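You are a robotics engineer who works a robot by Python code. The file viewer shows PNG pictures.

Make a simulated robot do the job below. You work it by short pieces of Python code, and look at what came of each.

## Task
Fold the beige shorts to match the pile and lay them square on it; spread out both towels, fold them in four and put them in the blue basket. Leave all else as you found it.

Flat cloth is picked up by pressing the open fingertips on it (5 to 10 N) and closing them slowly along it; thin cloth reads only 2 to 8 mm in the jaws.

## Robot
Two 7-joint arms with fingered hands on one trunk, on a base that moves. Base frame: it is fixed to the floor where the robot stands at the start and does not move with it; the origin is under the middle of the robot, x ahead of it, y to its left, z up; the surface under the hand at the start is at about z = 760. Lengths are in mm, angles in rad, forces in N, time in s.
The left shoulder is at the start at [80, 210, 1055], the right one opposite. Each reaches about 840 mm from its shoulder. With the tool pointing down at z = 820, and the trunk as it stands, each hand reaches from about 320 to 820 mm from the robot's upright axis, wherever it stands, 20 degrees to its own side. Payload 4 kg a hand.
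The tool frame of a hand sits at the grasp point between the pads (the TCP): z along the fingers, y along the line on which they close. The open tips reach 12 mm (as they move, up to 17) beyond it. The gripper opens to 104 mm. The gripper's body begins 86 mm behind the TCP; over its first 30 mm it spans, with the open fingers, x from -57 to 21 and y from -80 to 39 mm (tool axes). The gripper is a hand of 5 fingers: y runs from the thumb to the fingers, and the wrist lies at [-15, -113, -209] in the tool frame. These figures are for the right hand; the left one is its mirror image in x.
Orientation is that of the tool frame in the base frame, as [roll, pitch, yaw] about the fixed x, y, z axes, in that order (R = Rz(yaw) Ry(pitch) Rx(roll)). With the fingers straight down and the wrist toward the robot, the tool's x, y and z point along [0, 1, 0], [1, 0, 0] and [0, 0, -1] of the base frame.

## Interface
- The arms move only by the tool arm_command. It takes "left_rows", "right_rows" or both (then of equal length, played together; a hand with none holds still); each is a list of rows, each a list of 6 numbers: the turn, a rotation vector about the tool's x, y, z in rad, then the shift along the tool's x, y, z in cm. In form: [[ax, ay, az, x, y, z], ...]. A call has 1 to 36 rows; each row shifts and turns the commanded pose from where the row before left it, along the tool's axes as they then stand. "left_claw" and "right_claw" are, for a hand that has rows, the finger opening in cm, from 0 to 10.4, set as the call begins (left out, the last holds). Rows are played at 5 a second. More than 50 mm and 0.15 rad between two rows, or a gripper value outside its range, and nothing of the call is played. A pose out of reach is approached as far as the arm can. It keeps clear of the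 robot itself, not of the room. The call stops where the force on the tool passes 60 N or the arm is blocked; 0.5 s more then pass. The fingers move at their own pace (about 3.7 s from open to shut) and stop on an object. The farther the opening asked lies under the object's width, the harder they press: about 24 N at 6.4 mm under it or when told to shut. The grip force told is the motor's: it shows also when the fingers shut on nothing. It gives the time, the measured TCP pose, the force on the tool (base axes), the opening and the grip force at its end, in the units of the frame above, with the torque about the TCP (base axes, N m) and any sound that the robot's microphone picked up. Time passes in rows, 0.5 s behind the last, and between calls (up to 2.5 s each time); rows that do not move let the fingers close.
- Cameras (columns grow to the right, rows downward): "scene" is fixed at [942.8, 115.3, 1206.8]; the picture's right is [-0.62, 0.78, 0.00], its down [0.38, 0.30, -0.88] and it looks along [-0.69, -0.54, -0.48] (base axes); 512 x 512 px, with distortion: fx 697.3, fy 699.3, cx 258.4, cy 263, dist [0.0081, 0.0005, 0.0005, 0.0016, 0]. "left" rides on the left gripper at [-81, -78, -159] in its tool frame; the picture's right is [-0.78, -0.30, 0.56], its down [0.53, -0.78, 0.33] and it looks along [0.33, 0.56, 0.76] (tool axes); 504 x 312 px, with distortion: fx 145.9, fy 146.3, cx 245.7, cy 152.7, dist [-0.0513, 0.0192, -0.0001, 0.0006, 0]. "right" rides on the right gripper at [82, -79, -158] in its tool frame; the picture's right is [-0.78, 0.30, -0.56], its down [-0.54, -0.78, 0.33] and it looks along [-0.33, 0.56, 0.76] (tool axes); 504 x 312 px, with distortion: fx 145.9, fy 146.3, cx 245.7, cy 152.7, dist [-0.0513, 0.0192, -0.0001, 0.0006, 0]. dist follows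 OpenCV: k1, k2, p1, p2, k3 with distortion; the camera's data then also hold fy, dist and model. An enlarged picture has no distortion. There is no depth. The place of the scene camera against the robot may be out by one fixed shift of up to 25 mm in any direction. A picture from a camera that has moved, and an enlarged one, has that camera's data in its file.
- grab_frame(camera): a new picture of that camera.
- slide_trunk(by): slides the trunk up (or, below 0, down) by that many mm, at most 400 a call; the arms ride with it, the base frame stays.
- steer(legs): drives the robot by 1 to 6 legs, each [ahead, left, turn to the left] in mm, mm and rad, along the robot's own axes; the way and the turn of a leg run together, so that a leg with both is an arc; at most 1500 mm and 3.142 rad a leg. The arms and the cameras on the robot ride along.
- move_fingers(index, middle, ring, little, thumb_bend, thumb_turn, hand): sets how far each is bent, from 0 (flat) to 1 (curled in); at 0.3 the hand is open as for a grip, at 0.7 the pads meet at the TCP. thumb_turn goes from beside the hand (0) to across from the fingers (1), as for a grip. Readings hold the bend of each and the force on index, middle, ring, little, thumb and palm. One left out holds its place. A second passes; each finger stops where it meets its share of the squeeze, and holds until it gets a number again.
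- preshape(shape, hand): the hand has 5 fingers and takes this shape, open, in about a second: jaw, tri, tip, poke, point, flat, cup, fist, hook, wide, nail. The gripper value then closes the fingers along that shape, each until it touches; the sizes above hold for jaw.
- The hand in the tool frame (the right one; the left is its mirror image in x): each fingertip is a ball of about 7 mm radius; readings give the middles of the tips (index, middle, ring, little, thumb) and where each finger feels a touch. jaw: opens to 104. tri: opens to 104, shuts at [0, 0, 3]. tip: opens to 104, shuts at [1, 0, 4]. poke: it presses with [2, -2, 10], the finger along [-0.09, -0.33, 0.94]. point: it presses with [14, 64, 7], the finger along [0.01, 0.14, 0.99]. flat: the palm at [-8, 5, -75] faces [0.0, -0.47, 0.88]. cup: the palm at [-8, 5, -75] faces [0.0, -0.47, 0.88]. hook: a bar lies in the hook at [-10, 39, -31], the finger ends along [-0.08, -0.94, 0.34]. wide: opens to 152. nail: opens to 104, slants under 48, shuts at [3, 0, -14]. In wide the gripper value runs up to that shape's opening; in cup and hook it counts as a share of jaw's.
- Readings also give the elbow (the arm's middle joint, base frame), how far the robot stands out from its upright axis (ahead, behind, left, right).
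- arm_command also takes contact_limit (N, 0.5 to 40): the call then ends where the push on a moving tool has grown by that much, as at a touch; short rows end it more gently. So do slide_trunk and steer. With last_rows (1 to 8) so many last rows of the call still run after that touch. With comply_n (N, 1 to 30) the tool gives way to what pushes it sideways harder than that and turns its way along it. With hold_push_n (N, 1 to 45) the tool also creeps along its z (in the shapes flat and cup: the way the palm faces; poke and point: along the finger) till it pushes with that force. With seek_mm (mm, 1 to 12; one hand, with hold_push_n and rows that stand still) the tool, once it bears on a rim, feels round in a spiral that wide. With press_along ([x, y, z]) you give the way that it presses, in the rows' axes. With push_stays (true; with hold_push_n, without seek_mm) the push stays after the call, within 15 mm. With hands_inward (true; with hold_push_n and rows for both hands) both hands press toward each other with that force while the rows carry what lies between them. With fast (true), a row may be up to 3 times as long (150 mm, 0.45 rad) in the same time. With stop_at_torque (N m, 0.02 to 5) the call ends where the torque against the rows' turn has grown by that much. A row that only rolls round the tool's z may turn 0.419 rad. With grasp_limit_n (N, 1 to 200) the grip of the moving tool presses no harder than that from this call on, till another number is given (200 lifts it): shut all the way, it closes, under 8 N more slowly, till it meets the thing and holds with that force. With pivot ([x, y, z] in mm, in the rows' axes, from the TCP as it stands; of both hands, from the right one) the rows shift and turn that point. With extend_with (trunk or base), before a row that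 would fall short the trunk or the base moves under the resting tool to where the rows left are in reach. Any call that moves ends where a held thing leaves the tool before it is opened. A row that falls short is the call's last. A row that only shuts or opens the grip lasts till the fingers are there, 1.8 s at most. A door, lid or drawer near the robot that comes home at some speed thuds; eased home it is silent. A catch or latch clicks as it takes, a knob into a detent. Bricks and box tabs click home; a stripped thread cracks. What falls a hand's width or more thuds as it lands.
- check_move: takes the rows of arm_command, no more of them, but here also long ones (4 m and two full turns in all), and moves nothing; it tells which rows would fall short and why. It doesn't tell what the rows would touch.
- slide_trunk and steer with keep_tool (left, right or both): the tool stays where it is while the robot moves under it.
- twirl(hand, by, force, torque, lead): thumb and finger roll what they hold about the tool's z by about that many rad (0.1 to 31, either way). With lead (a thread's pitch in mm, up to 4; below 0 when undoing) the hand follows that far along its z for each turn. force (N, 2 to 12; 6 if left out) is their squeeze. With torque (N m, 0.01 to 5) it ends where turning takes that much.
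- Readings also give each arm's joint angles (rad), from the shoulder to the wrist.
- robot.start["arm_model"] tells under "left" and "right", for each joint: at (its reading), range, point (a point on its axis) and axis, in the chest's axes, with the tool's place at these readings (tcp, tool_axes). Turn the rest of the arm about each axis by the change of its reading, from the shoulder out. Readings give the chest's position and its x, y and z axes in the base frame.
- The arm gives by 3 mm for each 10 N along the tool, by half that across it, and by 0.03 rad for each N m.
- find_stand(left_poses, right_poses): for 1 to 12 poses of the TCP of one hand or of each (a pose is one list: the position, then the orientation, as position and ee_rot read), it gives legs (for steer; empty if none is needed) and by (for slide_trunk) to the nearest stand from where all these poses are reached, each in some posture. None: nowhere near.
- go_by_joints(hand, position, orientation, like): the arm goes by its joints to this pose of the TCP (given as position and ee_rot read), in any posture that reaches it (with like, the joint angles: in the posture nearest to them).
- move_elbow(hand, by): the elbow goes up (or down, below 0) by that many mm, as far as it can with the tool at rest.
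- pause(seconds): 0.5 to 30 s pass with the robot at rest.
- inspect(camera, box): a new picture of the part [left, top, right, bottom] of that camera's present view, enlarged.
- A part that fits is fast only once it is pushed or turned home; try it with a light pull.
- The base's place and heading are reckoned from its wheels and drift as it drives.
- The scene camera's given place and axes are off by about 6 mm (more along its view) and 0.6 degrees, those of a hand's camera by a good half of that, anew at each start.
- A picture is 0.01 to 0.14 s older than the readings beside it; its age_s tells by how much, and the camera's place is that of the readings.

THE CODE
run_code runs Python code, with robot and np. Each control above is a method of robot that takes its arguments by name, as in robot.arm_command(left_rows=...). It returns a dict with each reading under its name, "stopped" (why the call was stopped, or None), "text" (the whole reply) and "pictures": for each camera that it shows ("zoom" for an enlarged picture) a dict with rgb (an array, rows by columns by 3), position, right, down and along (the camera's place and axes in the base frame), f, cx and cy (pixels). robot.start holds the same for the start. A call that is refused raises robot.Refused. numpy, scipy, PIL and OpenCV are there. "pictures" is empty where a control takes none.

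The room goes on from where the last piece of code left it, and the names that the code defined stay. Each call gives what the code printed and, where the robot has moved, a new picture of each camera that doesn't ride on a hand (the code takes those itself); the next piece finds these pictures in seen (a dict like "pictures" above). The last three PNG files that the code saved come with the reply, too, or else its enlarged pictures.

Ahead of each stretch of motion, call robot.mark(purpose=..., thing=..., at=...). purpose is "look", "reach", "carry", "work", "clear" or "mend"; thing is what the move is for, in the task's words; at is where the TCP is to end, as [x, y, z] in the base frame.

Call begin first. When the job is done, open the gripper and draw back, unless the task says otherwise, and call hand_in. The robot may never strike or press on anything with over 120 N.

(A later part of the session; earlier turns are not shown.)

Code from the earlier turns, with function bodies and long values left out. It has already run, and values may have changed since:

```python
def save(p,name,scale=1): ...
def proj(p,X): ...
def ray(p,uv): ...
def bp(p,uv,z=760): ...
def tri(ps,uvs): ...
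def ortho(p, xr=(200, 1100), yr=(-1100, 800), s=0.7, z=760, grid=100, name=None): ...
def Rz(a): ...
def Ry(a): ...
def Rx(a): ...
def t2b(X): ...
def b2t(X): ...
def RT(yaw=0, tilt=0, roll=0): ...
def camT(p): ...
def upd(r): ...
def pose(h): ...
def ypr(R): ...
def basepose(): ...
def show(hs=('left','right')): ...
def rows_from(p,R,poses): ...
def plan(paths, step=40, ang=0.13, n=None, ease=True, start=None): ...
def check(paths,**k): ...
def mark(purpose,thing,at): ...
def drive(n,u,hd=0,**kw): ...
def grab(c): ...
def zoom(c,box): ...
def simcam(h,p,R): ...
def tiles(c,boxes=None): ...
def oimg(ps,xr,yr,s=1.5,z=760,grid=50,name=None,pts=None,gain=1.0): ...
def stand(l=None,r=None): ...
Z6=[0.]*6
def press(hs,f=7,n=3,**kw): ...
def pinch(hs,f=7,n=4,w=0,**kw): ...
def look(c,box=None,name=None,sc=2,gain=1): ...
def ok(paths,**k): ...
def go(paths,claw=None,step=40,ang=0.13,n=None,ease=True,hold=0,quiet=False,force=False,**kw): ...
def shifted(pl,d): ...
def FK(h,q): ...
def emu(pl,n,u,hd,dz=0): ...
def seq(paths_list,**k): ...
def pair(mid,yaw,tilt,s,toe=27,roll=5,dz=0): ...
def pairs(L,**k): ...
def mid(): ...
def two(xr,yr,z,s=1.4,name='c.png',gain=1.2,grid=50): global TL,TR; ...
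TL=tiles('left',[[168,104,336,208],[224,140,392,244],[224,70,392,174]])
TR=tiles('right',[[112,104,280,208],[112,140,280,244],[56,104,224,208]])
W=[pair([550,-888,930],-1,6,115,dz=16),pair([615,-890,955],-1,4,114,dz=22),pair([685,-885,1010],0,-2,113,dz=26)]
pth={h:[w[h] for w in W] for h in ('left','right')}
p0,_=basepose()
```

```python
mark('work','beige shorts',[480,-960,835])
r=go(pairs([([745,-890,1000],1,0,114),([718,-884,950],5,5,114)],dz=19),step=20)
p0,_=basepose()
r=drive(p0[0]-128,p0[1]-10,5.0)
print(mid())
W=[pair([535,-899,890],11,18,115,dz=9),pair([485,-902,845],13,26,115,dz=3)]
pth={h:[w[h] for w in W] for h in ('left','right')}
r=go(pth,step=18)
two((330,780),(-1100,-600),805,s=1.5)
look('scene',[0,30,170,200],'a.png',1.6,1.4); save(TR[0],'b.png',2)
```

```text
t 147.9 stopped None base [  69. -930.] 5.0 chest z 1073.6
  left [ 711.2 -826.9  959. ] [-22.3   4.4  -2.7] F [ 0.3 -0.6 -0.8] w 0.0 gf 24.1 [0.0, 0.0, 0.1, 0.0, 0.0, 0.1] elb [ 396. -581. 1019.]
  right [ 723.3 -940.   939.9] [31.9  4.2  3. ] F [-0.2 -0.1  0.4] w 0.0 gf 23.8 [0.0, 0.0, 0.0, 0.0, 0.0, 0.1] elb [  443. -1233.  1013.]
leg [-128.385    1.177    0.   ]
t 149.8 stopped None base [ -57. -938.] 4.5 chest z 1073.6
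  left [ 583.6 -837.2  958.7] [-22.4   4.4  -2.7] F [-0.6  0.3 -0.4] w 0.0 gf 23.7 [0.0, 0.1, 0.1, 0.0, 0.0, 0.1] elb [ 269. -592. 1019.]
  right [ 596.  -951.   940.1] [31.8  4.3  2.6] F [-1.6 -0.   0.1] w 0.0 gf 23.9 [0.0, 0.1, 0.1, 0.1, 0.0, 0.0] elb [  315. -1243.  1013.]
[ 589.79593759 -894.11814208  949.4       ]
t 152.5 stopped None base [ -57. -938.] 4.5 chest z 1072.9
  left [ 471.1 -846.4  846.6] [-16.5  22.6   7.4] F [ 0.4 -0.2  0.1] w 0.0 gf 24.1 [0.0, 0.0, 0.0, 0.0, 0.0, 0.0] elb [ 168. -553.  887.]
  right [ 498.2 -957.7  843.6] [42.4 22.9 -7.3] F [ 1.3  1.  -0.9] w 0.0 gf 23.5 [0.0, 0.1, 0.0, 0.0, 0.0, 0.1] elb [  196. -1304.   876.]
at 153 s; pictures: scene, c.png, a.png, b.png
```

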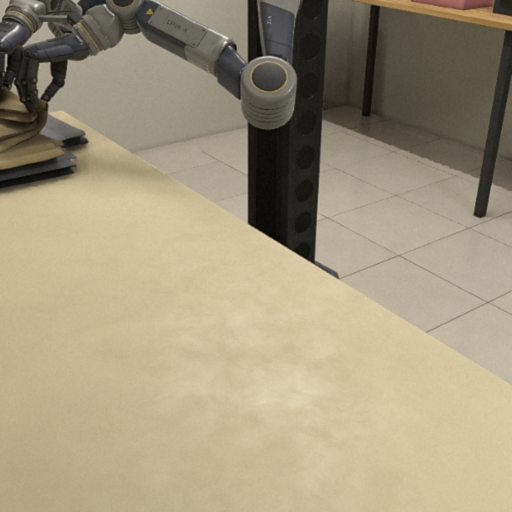

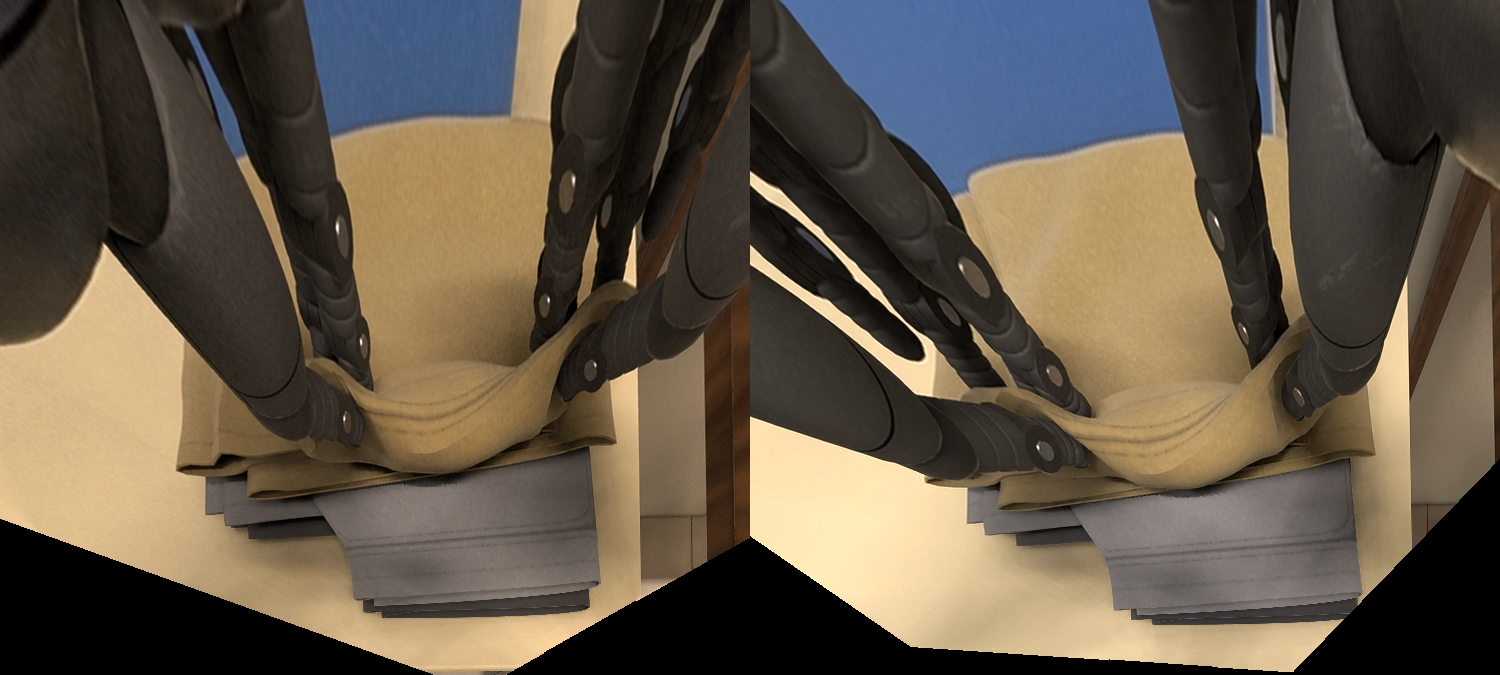

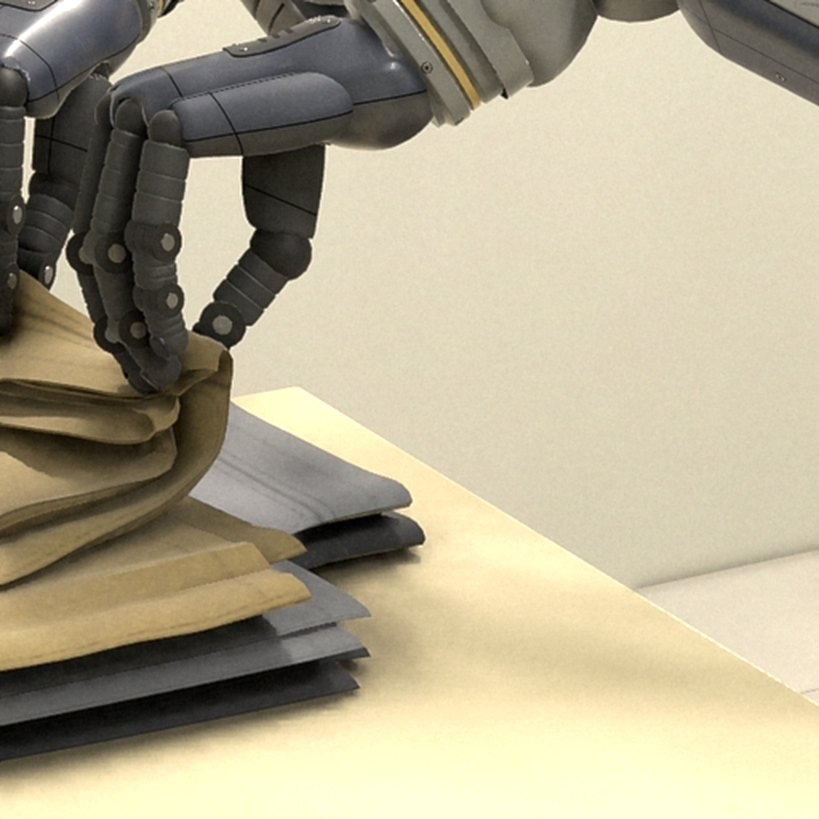

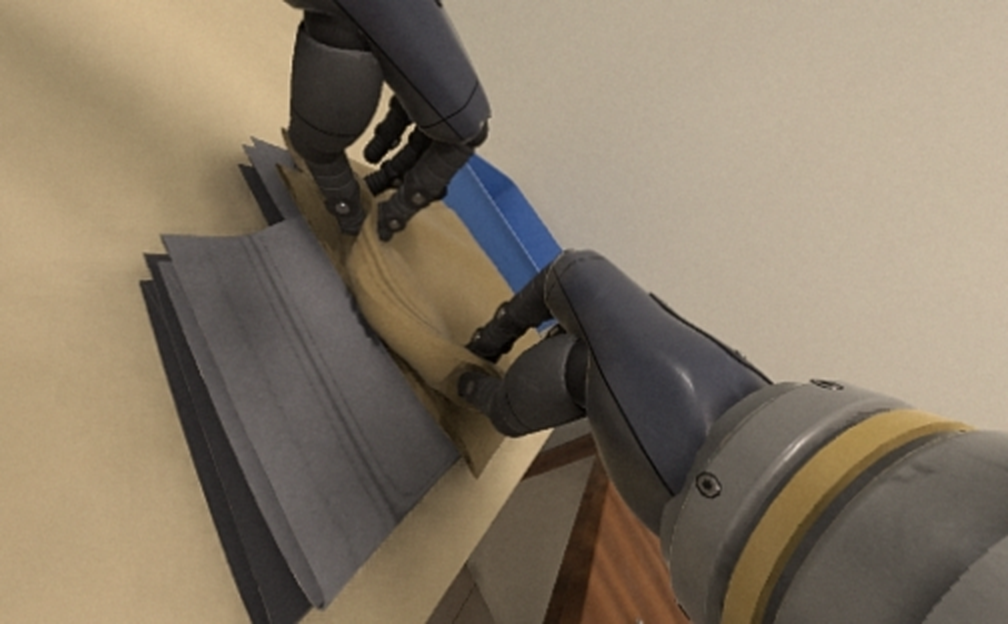

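```python
mark('work','beige shorts',[468,-961,818])
W=[pair([468,-903,832],13,28,115,dz=1),pair([455,-904,818],13,28,115,dz=0)]
r=go({h:[w[h] for w in W] for h in ('left','right')},step=14)
mark('clear','beige shorts',[485,-965,865])
r=upd(robot.arm_command(left_rows=[Z6]*2,right_rows=[Z6]*2,left_claw=3.0,right_claw=3.0))
W=[pair([458,-904,845],11,20,118),pair([470,-904,872],8,0,122)]
r=go({h:[w[h] for w in W] for h in ('left','right')},step=20,claw={'left':8.0,'right':8.0})
two((330,780),(-1100,-600),805,s=1.5)
look('scene',[0,50,130,180],'a.png',1.6,1.4); save(TR[0],'b.png',2)
```

```text
t 154.2 stopped None base [ -57. -938.] 4.5 chest z 1073.3
  left [ 442.6 -847.8  819.3] [-17.   25.4   8.8] F [2.7 0.  1.4] w 0.0 gf 23.2 [0.0, 0.1, 0.0, 0.0, 0.0, 0.0] elb [ 130. -551.  861.]
  right [ 468.4 -959.8  819.2] [43.  25.1 -8.9] F [0.6 1.5 1.8] w 0.0 gf 24.2 [0.0, 0.0, 0.1, 0.0, 0.0, 0.0] elb [  151. -1301.   845.]
t 157.8 stopped None base [ -57. -938.] 4.5 chest z 1072.9
  left [ 461.3 -843.9  871.9] [-19.   -0.1  -4.9] F [ 0.8 -1.2  0.5] w 78.1 gf 0.1 [0.1, 0.0, 0.0, 0.0, 0.0, 0.0] elb [ 215. -554.  942.]
  right [ 477.9 -964.6  871.6] [35.1 -0.1  5. ] F [-1.9 -1.3  0.1] w 81.5 gf 0.0 [0.0, 0.1, 0.1, 0.0, 0.0, 0.0] elb [  265. -1285.   939.]
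at 158 s; pictures: scene, c.png, a.png, b.png
```

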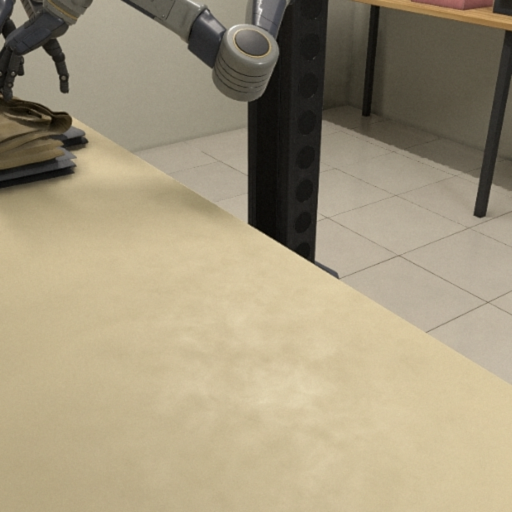

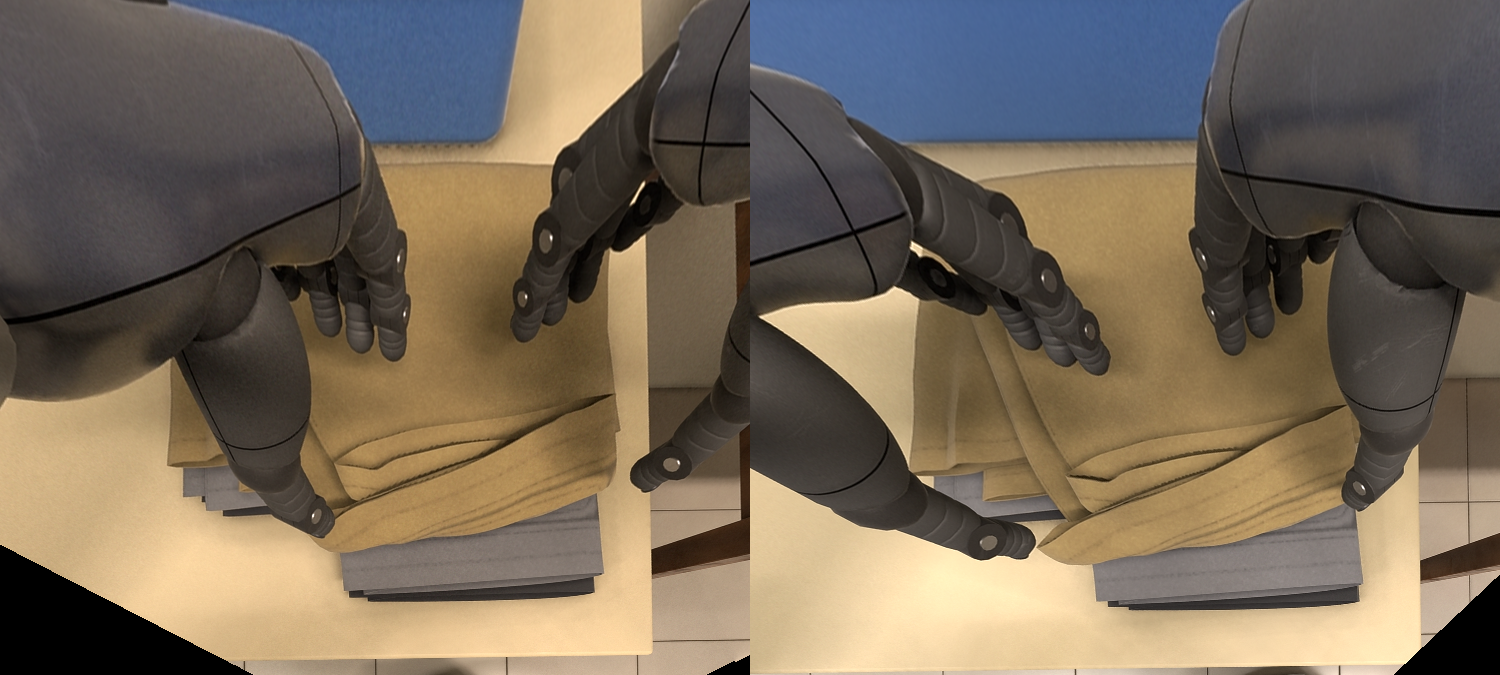

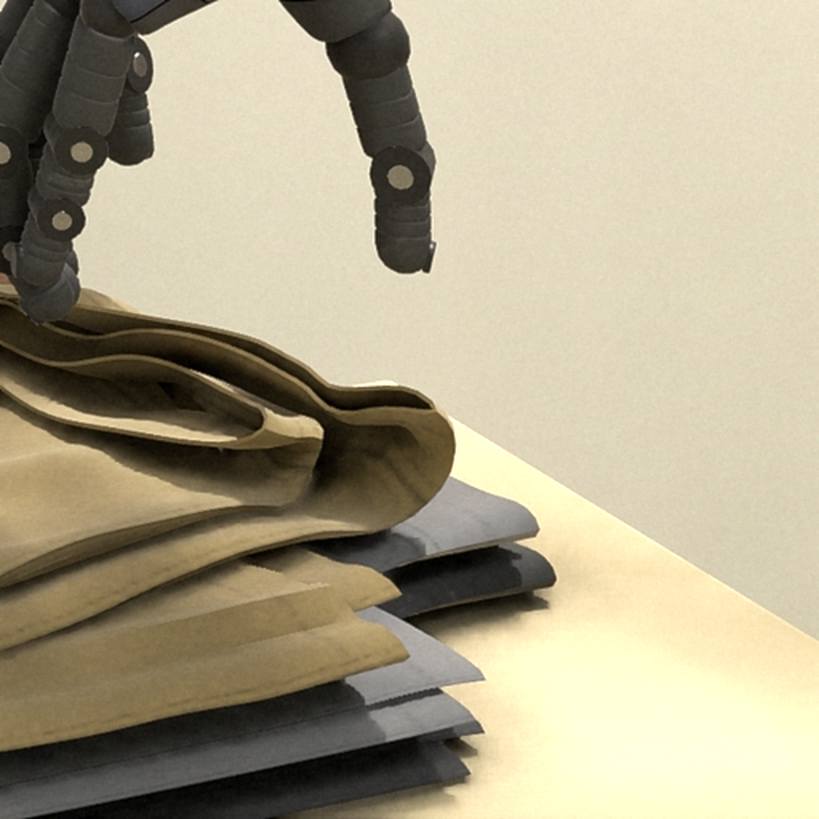

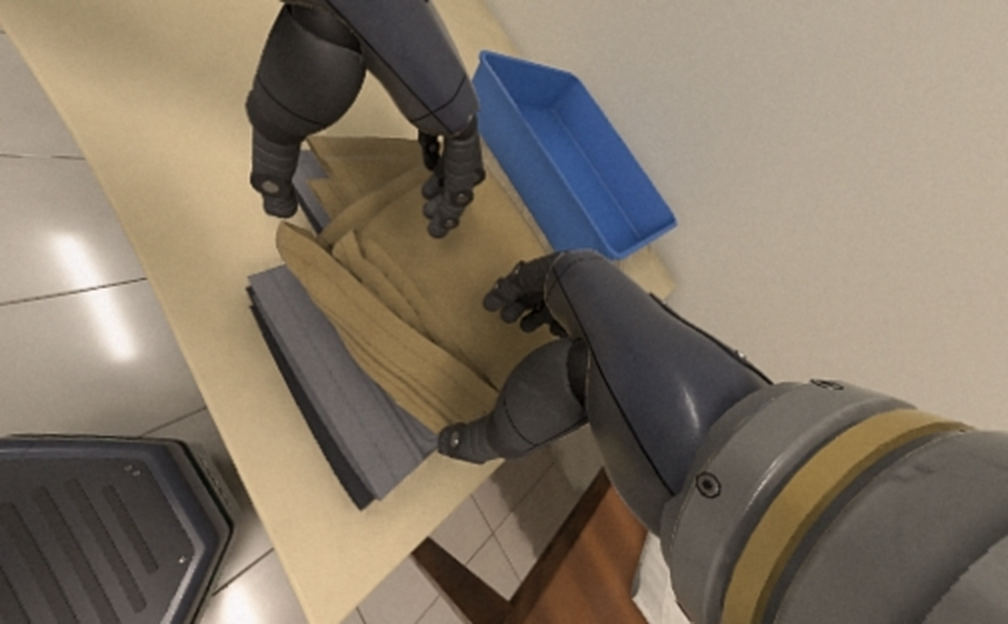

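```python
RL,RR=RT(-19,-15,-5),RT(33,-15,5)
mark('work','beige shorts',[362,-995,838])
r=go({'left':[([460,-838,868],RL),([457,-838,838],RL)],'right':[([494,-982,868],RR),([493,-982,836],RR)]},claw={'left':10.4,'right':10.4},step=12,ang=0.09)
look('scene',[0,50,130,180],'c.png',1.6,1.4)
r=go({'left':[([410,-841,838],RL),([345,-846,840],RL)],'right':[([440,-986,837],RR),([362,-992,840],RR)]},step=15)
look('scene',[0,50,130,180],'a.png',1.6,1.4); look('right',None,'b.png');
```

```text
t 159.6 stopped None base [ -57. -938.] 4.5 chest z 1073.1
  left [ 457.9 -838.   837.9] [-19.  -15.1  -5.3] F [ 0.5 -0.4  0.7] w 103.0 gf 0.0 [0.0, 0.1, 0.0, 0.0, 0.0, 0.0] elb [ 236. -574.  953.]
  right [ 493.3 -982.3  835.8] [ 33.  -14.9   5. ] F [-1.   1.2  2.1] w 101.4 gf 0.2 [0.0, 0.1, 0.0, 0.0, 0.1, 0.0] elb [  288. -1264.   961.]
t 161.9 stopped None base [ -57. -938.] 4.5 chest z 1073.8
  left [ 344.7 -845.9  840. ] [-18.8 -14.7  -4.8] F [ 0.9 -1.9  1.4] w 103.0 gf 0.0 [0.0, 0.1, 0.0, 0.0, 0.0, 0.0] elb [ 202. -550.  928.]
  right [ 362.  -991.7  840.2] [ 32.9 -14.7   4.9] F [-1.2 -1.   1.4] w 101.4 gf 0.0 [0.0, 0.1, 0.0, 0.0, 0.0, 0.0] elb [  245. -1300.   925.]
at 162 s; pictures: scene, c.png, a.png, b.png
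```

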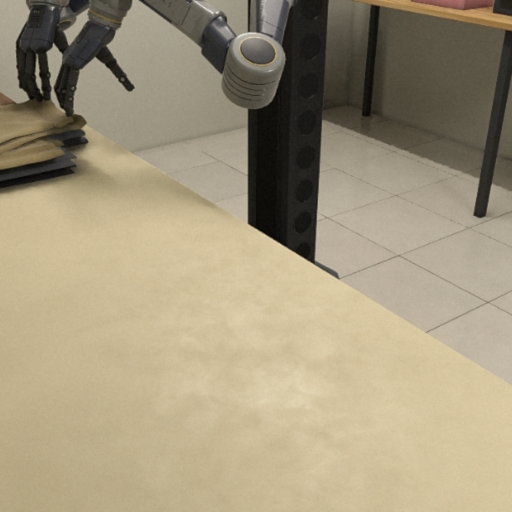

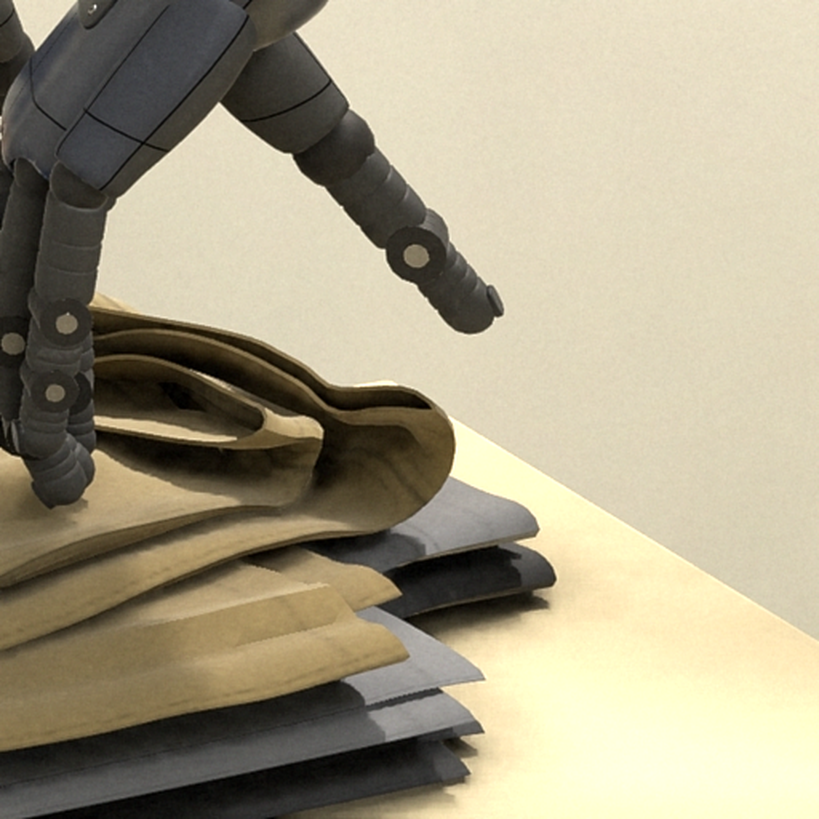

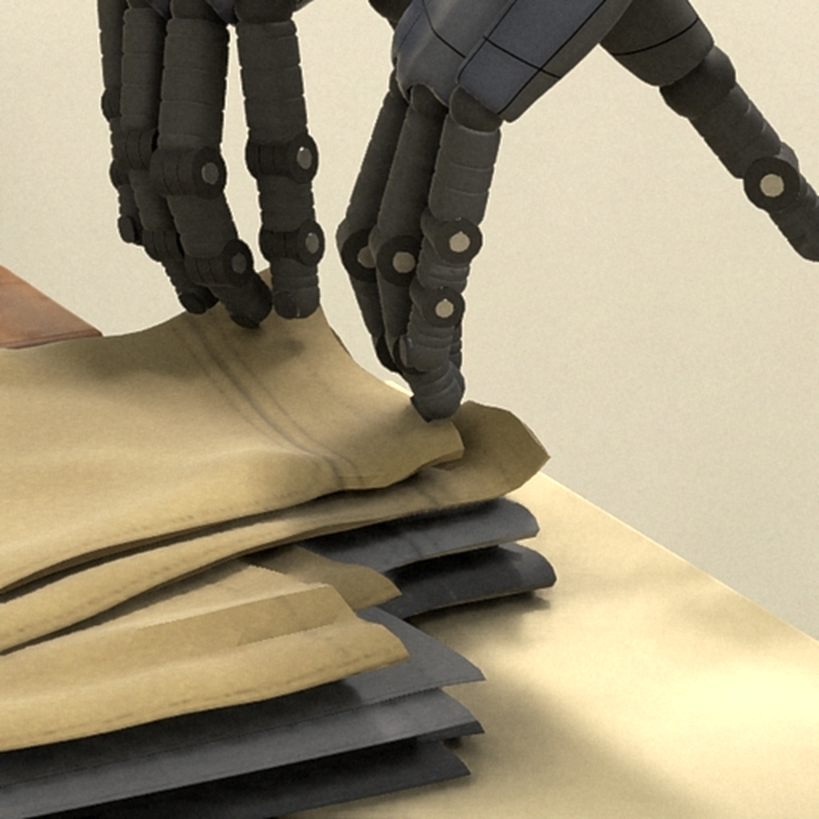

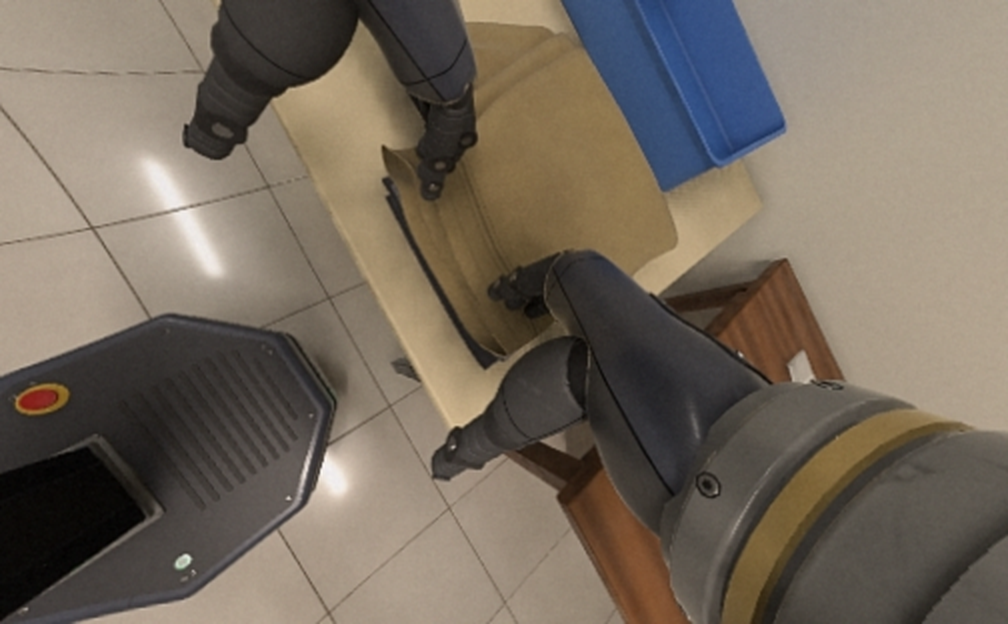

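```python
mark('clear','beige shorts',[500,-1080,1000])
r=go({'left':[([350,-835,880],RT(-17,-12,-4)),([480,-690,1000],RT(4,0,0))],'right':[([368,-1000,880],RT(30,-12,4)),([510,-1090,1000],RT(4,0,0))]},step=35)
two((300,780),(-1100,-620),808,s=1.6)
look('scene',[0,60,130,190],'a.png',1.6,1.4); print(TL[0]['position'],TR[0]['position'])
```

```text
t 165.0 stopped None base [ -57. -938.] 4.5 chest z 1068.8
  left [ 481.2 -690.   998.9] [ 4.  -0.4  0. ] F [0.6 0.3 2.2] w 103.0 gf 0.1 [0.0, 0.0, 0.1, 0.0, 0.1, 0.1] elb [ 198. -494. 1047.]
  right [  511.4 -1088.6   999.5] [ 4.1 -0.5 -0.2] F [ 0.1 -1.2 -1.5] w 101.4 gf 0.0 [0.0, 0.1, 0.0, 0.0, 0.1, 0.0] elb [  268. -1334.  1056.]
[ 409.61243102 -777.02094332 1157.2       ] [  428.32693374 -1011.61797524  1158.2       ]
at 165 s; pictures: scene, c.png, a.png
```

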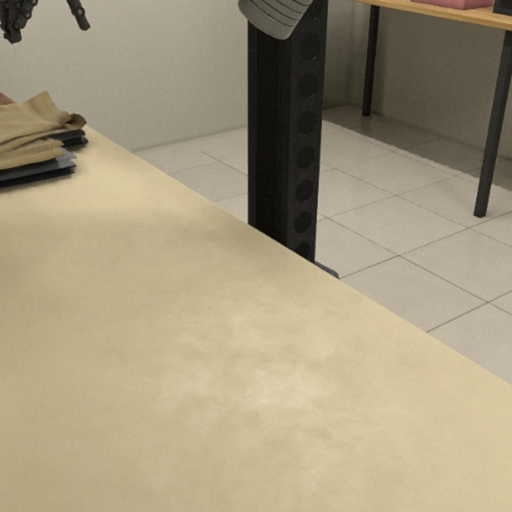

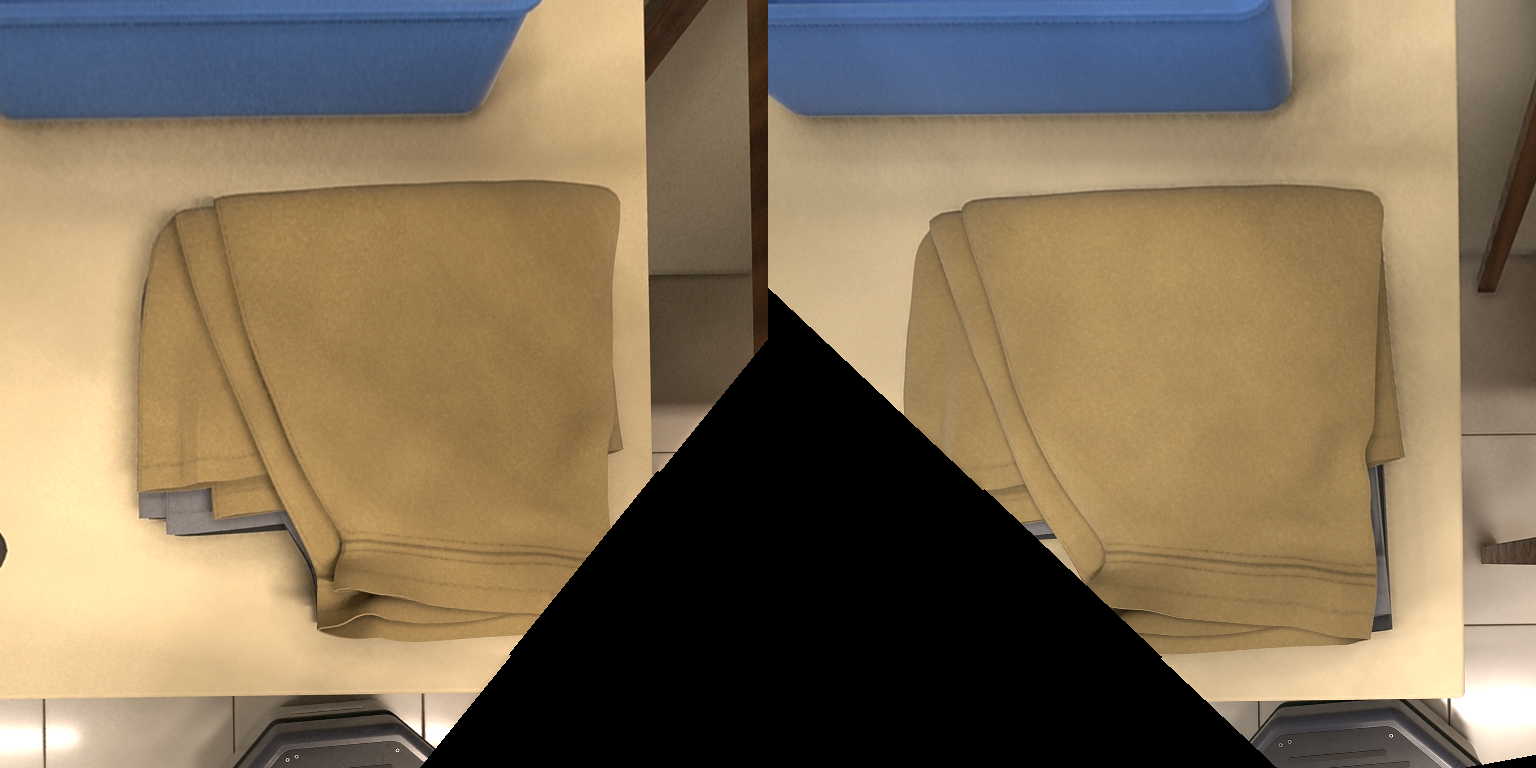

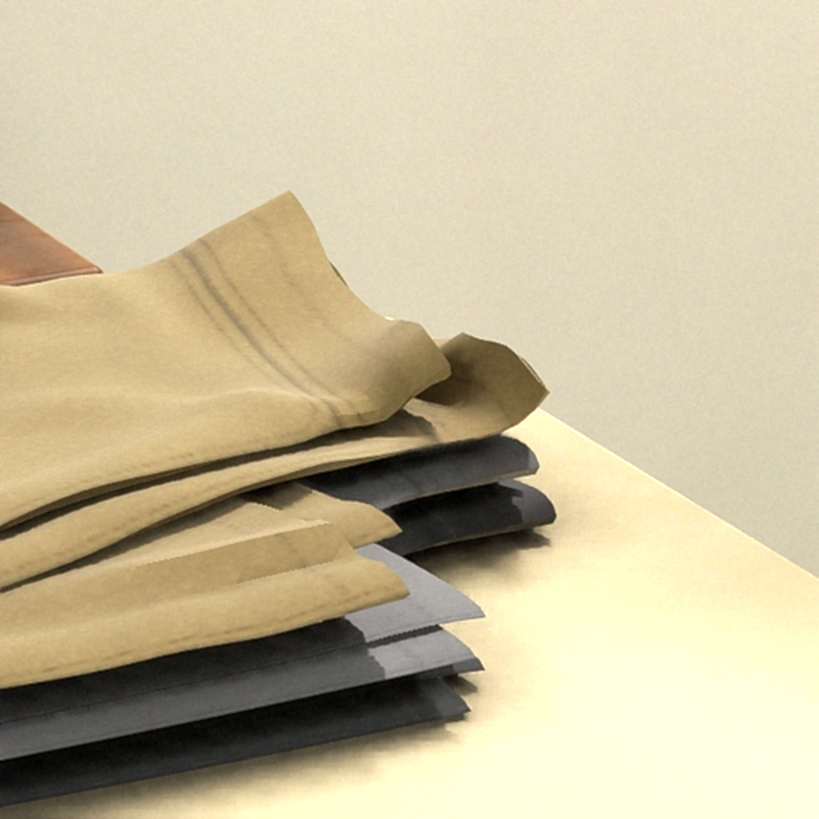

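```python
mark('reach','towels',[580,380,1000])
r=drive(30,170,0)
two((300,1100),(0,600),775,s=1.3)
oimg(TR,(350,720),(150,550),s=2.6,z=775,name='a.png',gain=1.2)
oimg(TR,(680,1050),(130,530),s=2.6,z=775,name='b.png',gain=1.2); print(TL[0]['position'],TR[0]['position'])
```

```text
leg [ 1.302800e+02  1.104087e+03 -7.900000e-02]
t 170.9 stopped None base [ 18. 179.] 1.1 chest z 1068.8
  left [566.5 391.2 999.1] [ 0.5 -0.4  0. ] F [ 1.3 -0.1  2.4] w 103.0 gf 0.1 [0.1, 0.0, 0.0, 0.1, 0.0, 0.1] elb [ 295.  605. 1047.]
  right [571.9  -8.1 999.7] [ 0.5 -0.5 -0.2] F [-1.8 -1.7  0.6] w 101.4 gf 0.1 [0.0, 0.0, 0.0, 0.1, 0.0, 0.0] elb [ 315. -237. 1056.]
[ 489.76316538  308.72928568 1157.4       ] [ 493.75195598   74.07392233 1158.2       ]
at 171 s; pictures: scene, c.png, a.png, b.png
```

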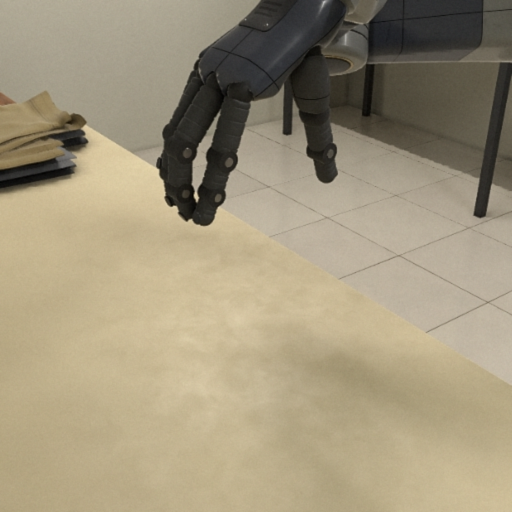

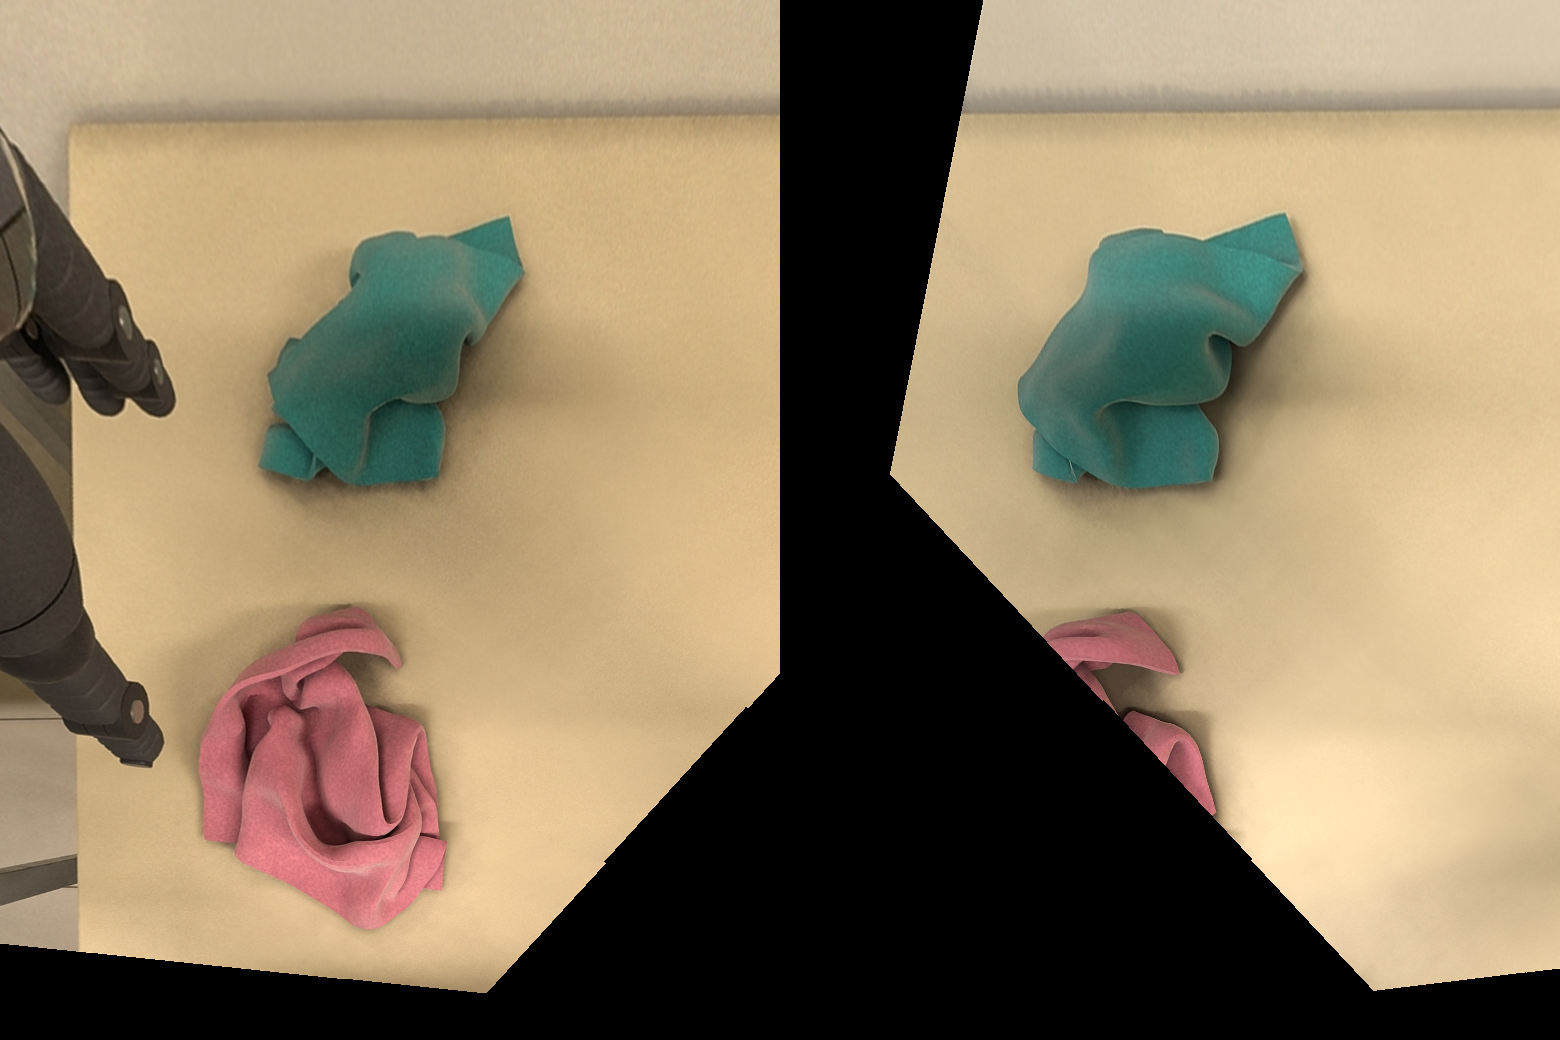

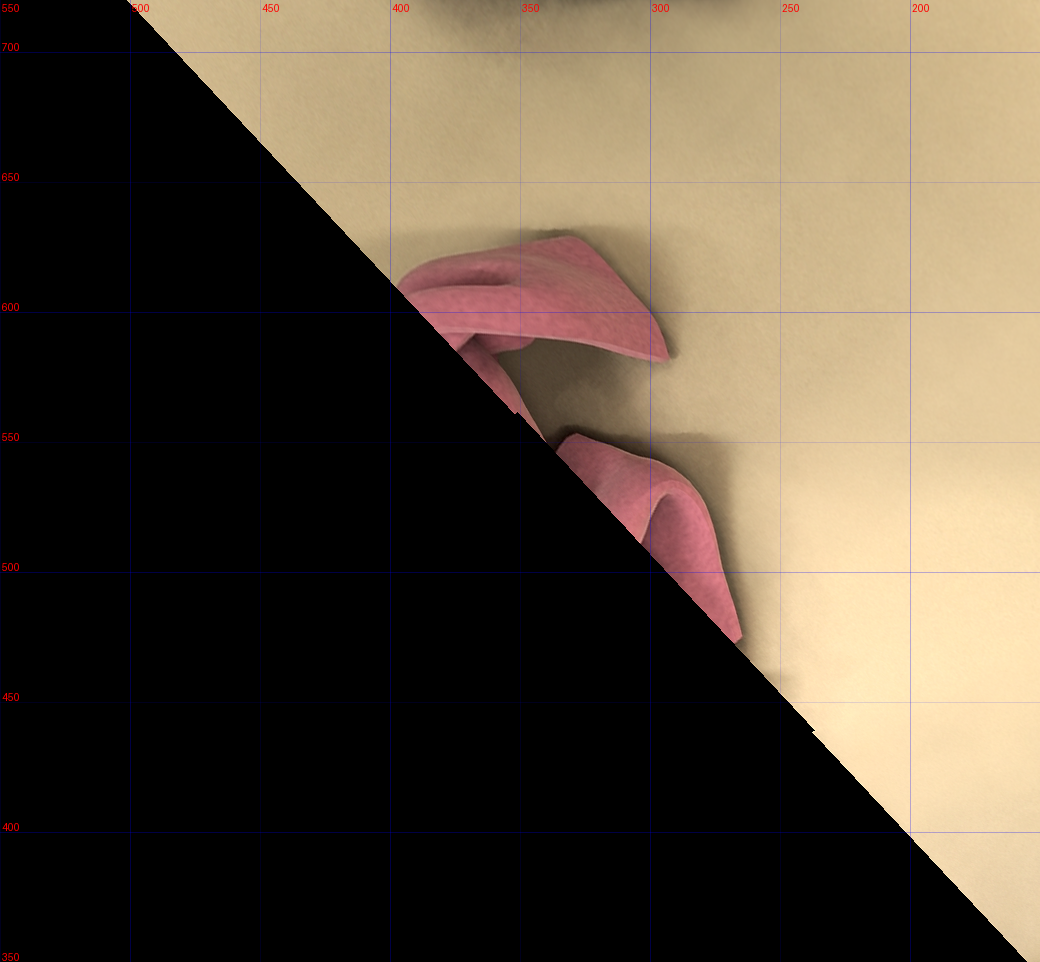

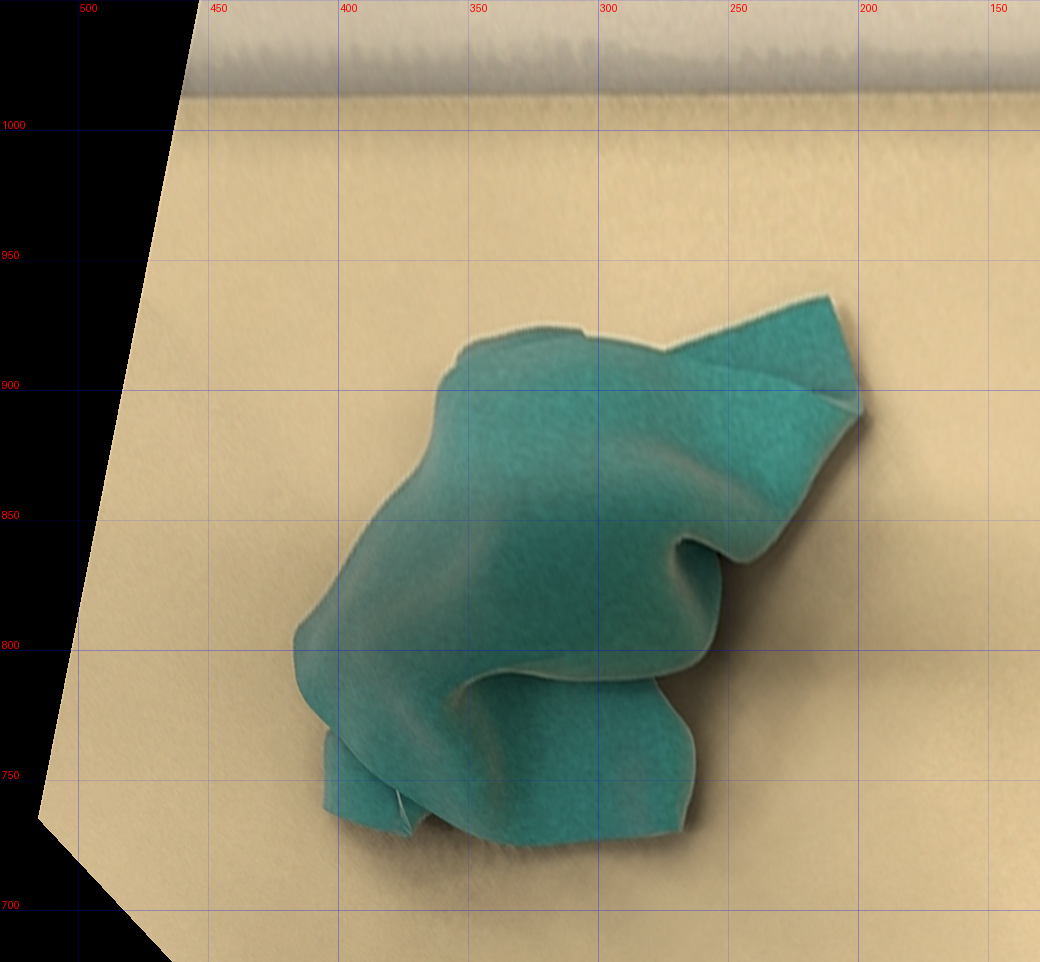

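```python
def boxfor(c,pts,m=6):
    q=grab(c); uv,_=proj(q,np.array(pts,float)); lo=uv.min(0)-m; hi=uv.max(0)+m
    H,W=q['rgb'].shape[:2]
    return [max(0,lo[0]),max(0,lo[1]),min(W,hi[0]),min(H,hi[1])]
def fine(c,xr,yr,z,k=2):
    ps=[grab(c)]
    xs=np.linspace(*xr,k+1); ys=np.linspace(*yr,k+1)
    for i in range(k):
        for j in range(k):
            b=boxfor(c,[[x,y,z] for x in xs[i:i+2] for y in ys[j:j+2]],4)
            if b[2]-b[0]>8 and b[3]-b[1]>8: ps.append(zoom(c,b))
    return ps
def view(c,xr,yr,z,s,name,k=2,gain=1.25,grid=25,pts=None):
    ps=fine(c,xr,yr,z,k); oimg(ps,xr,yr,s=s,z=z,name=name,gain=gain,grid=grid,pts=pts); return ps
PL=view('left',(365,655),(235,470),775,4,'a.png')
QL=view('left',(705,955),(180,420),775,4,'b.png')
QR=view('right',(705,955),(180,430),775,4,'c.png')
```

```text
at 171 s; pictures: a.png, b.png, c.png
```

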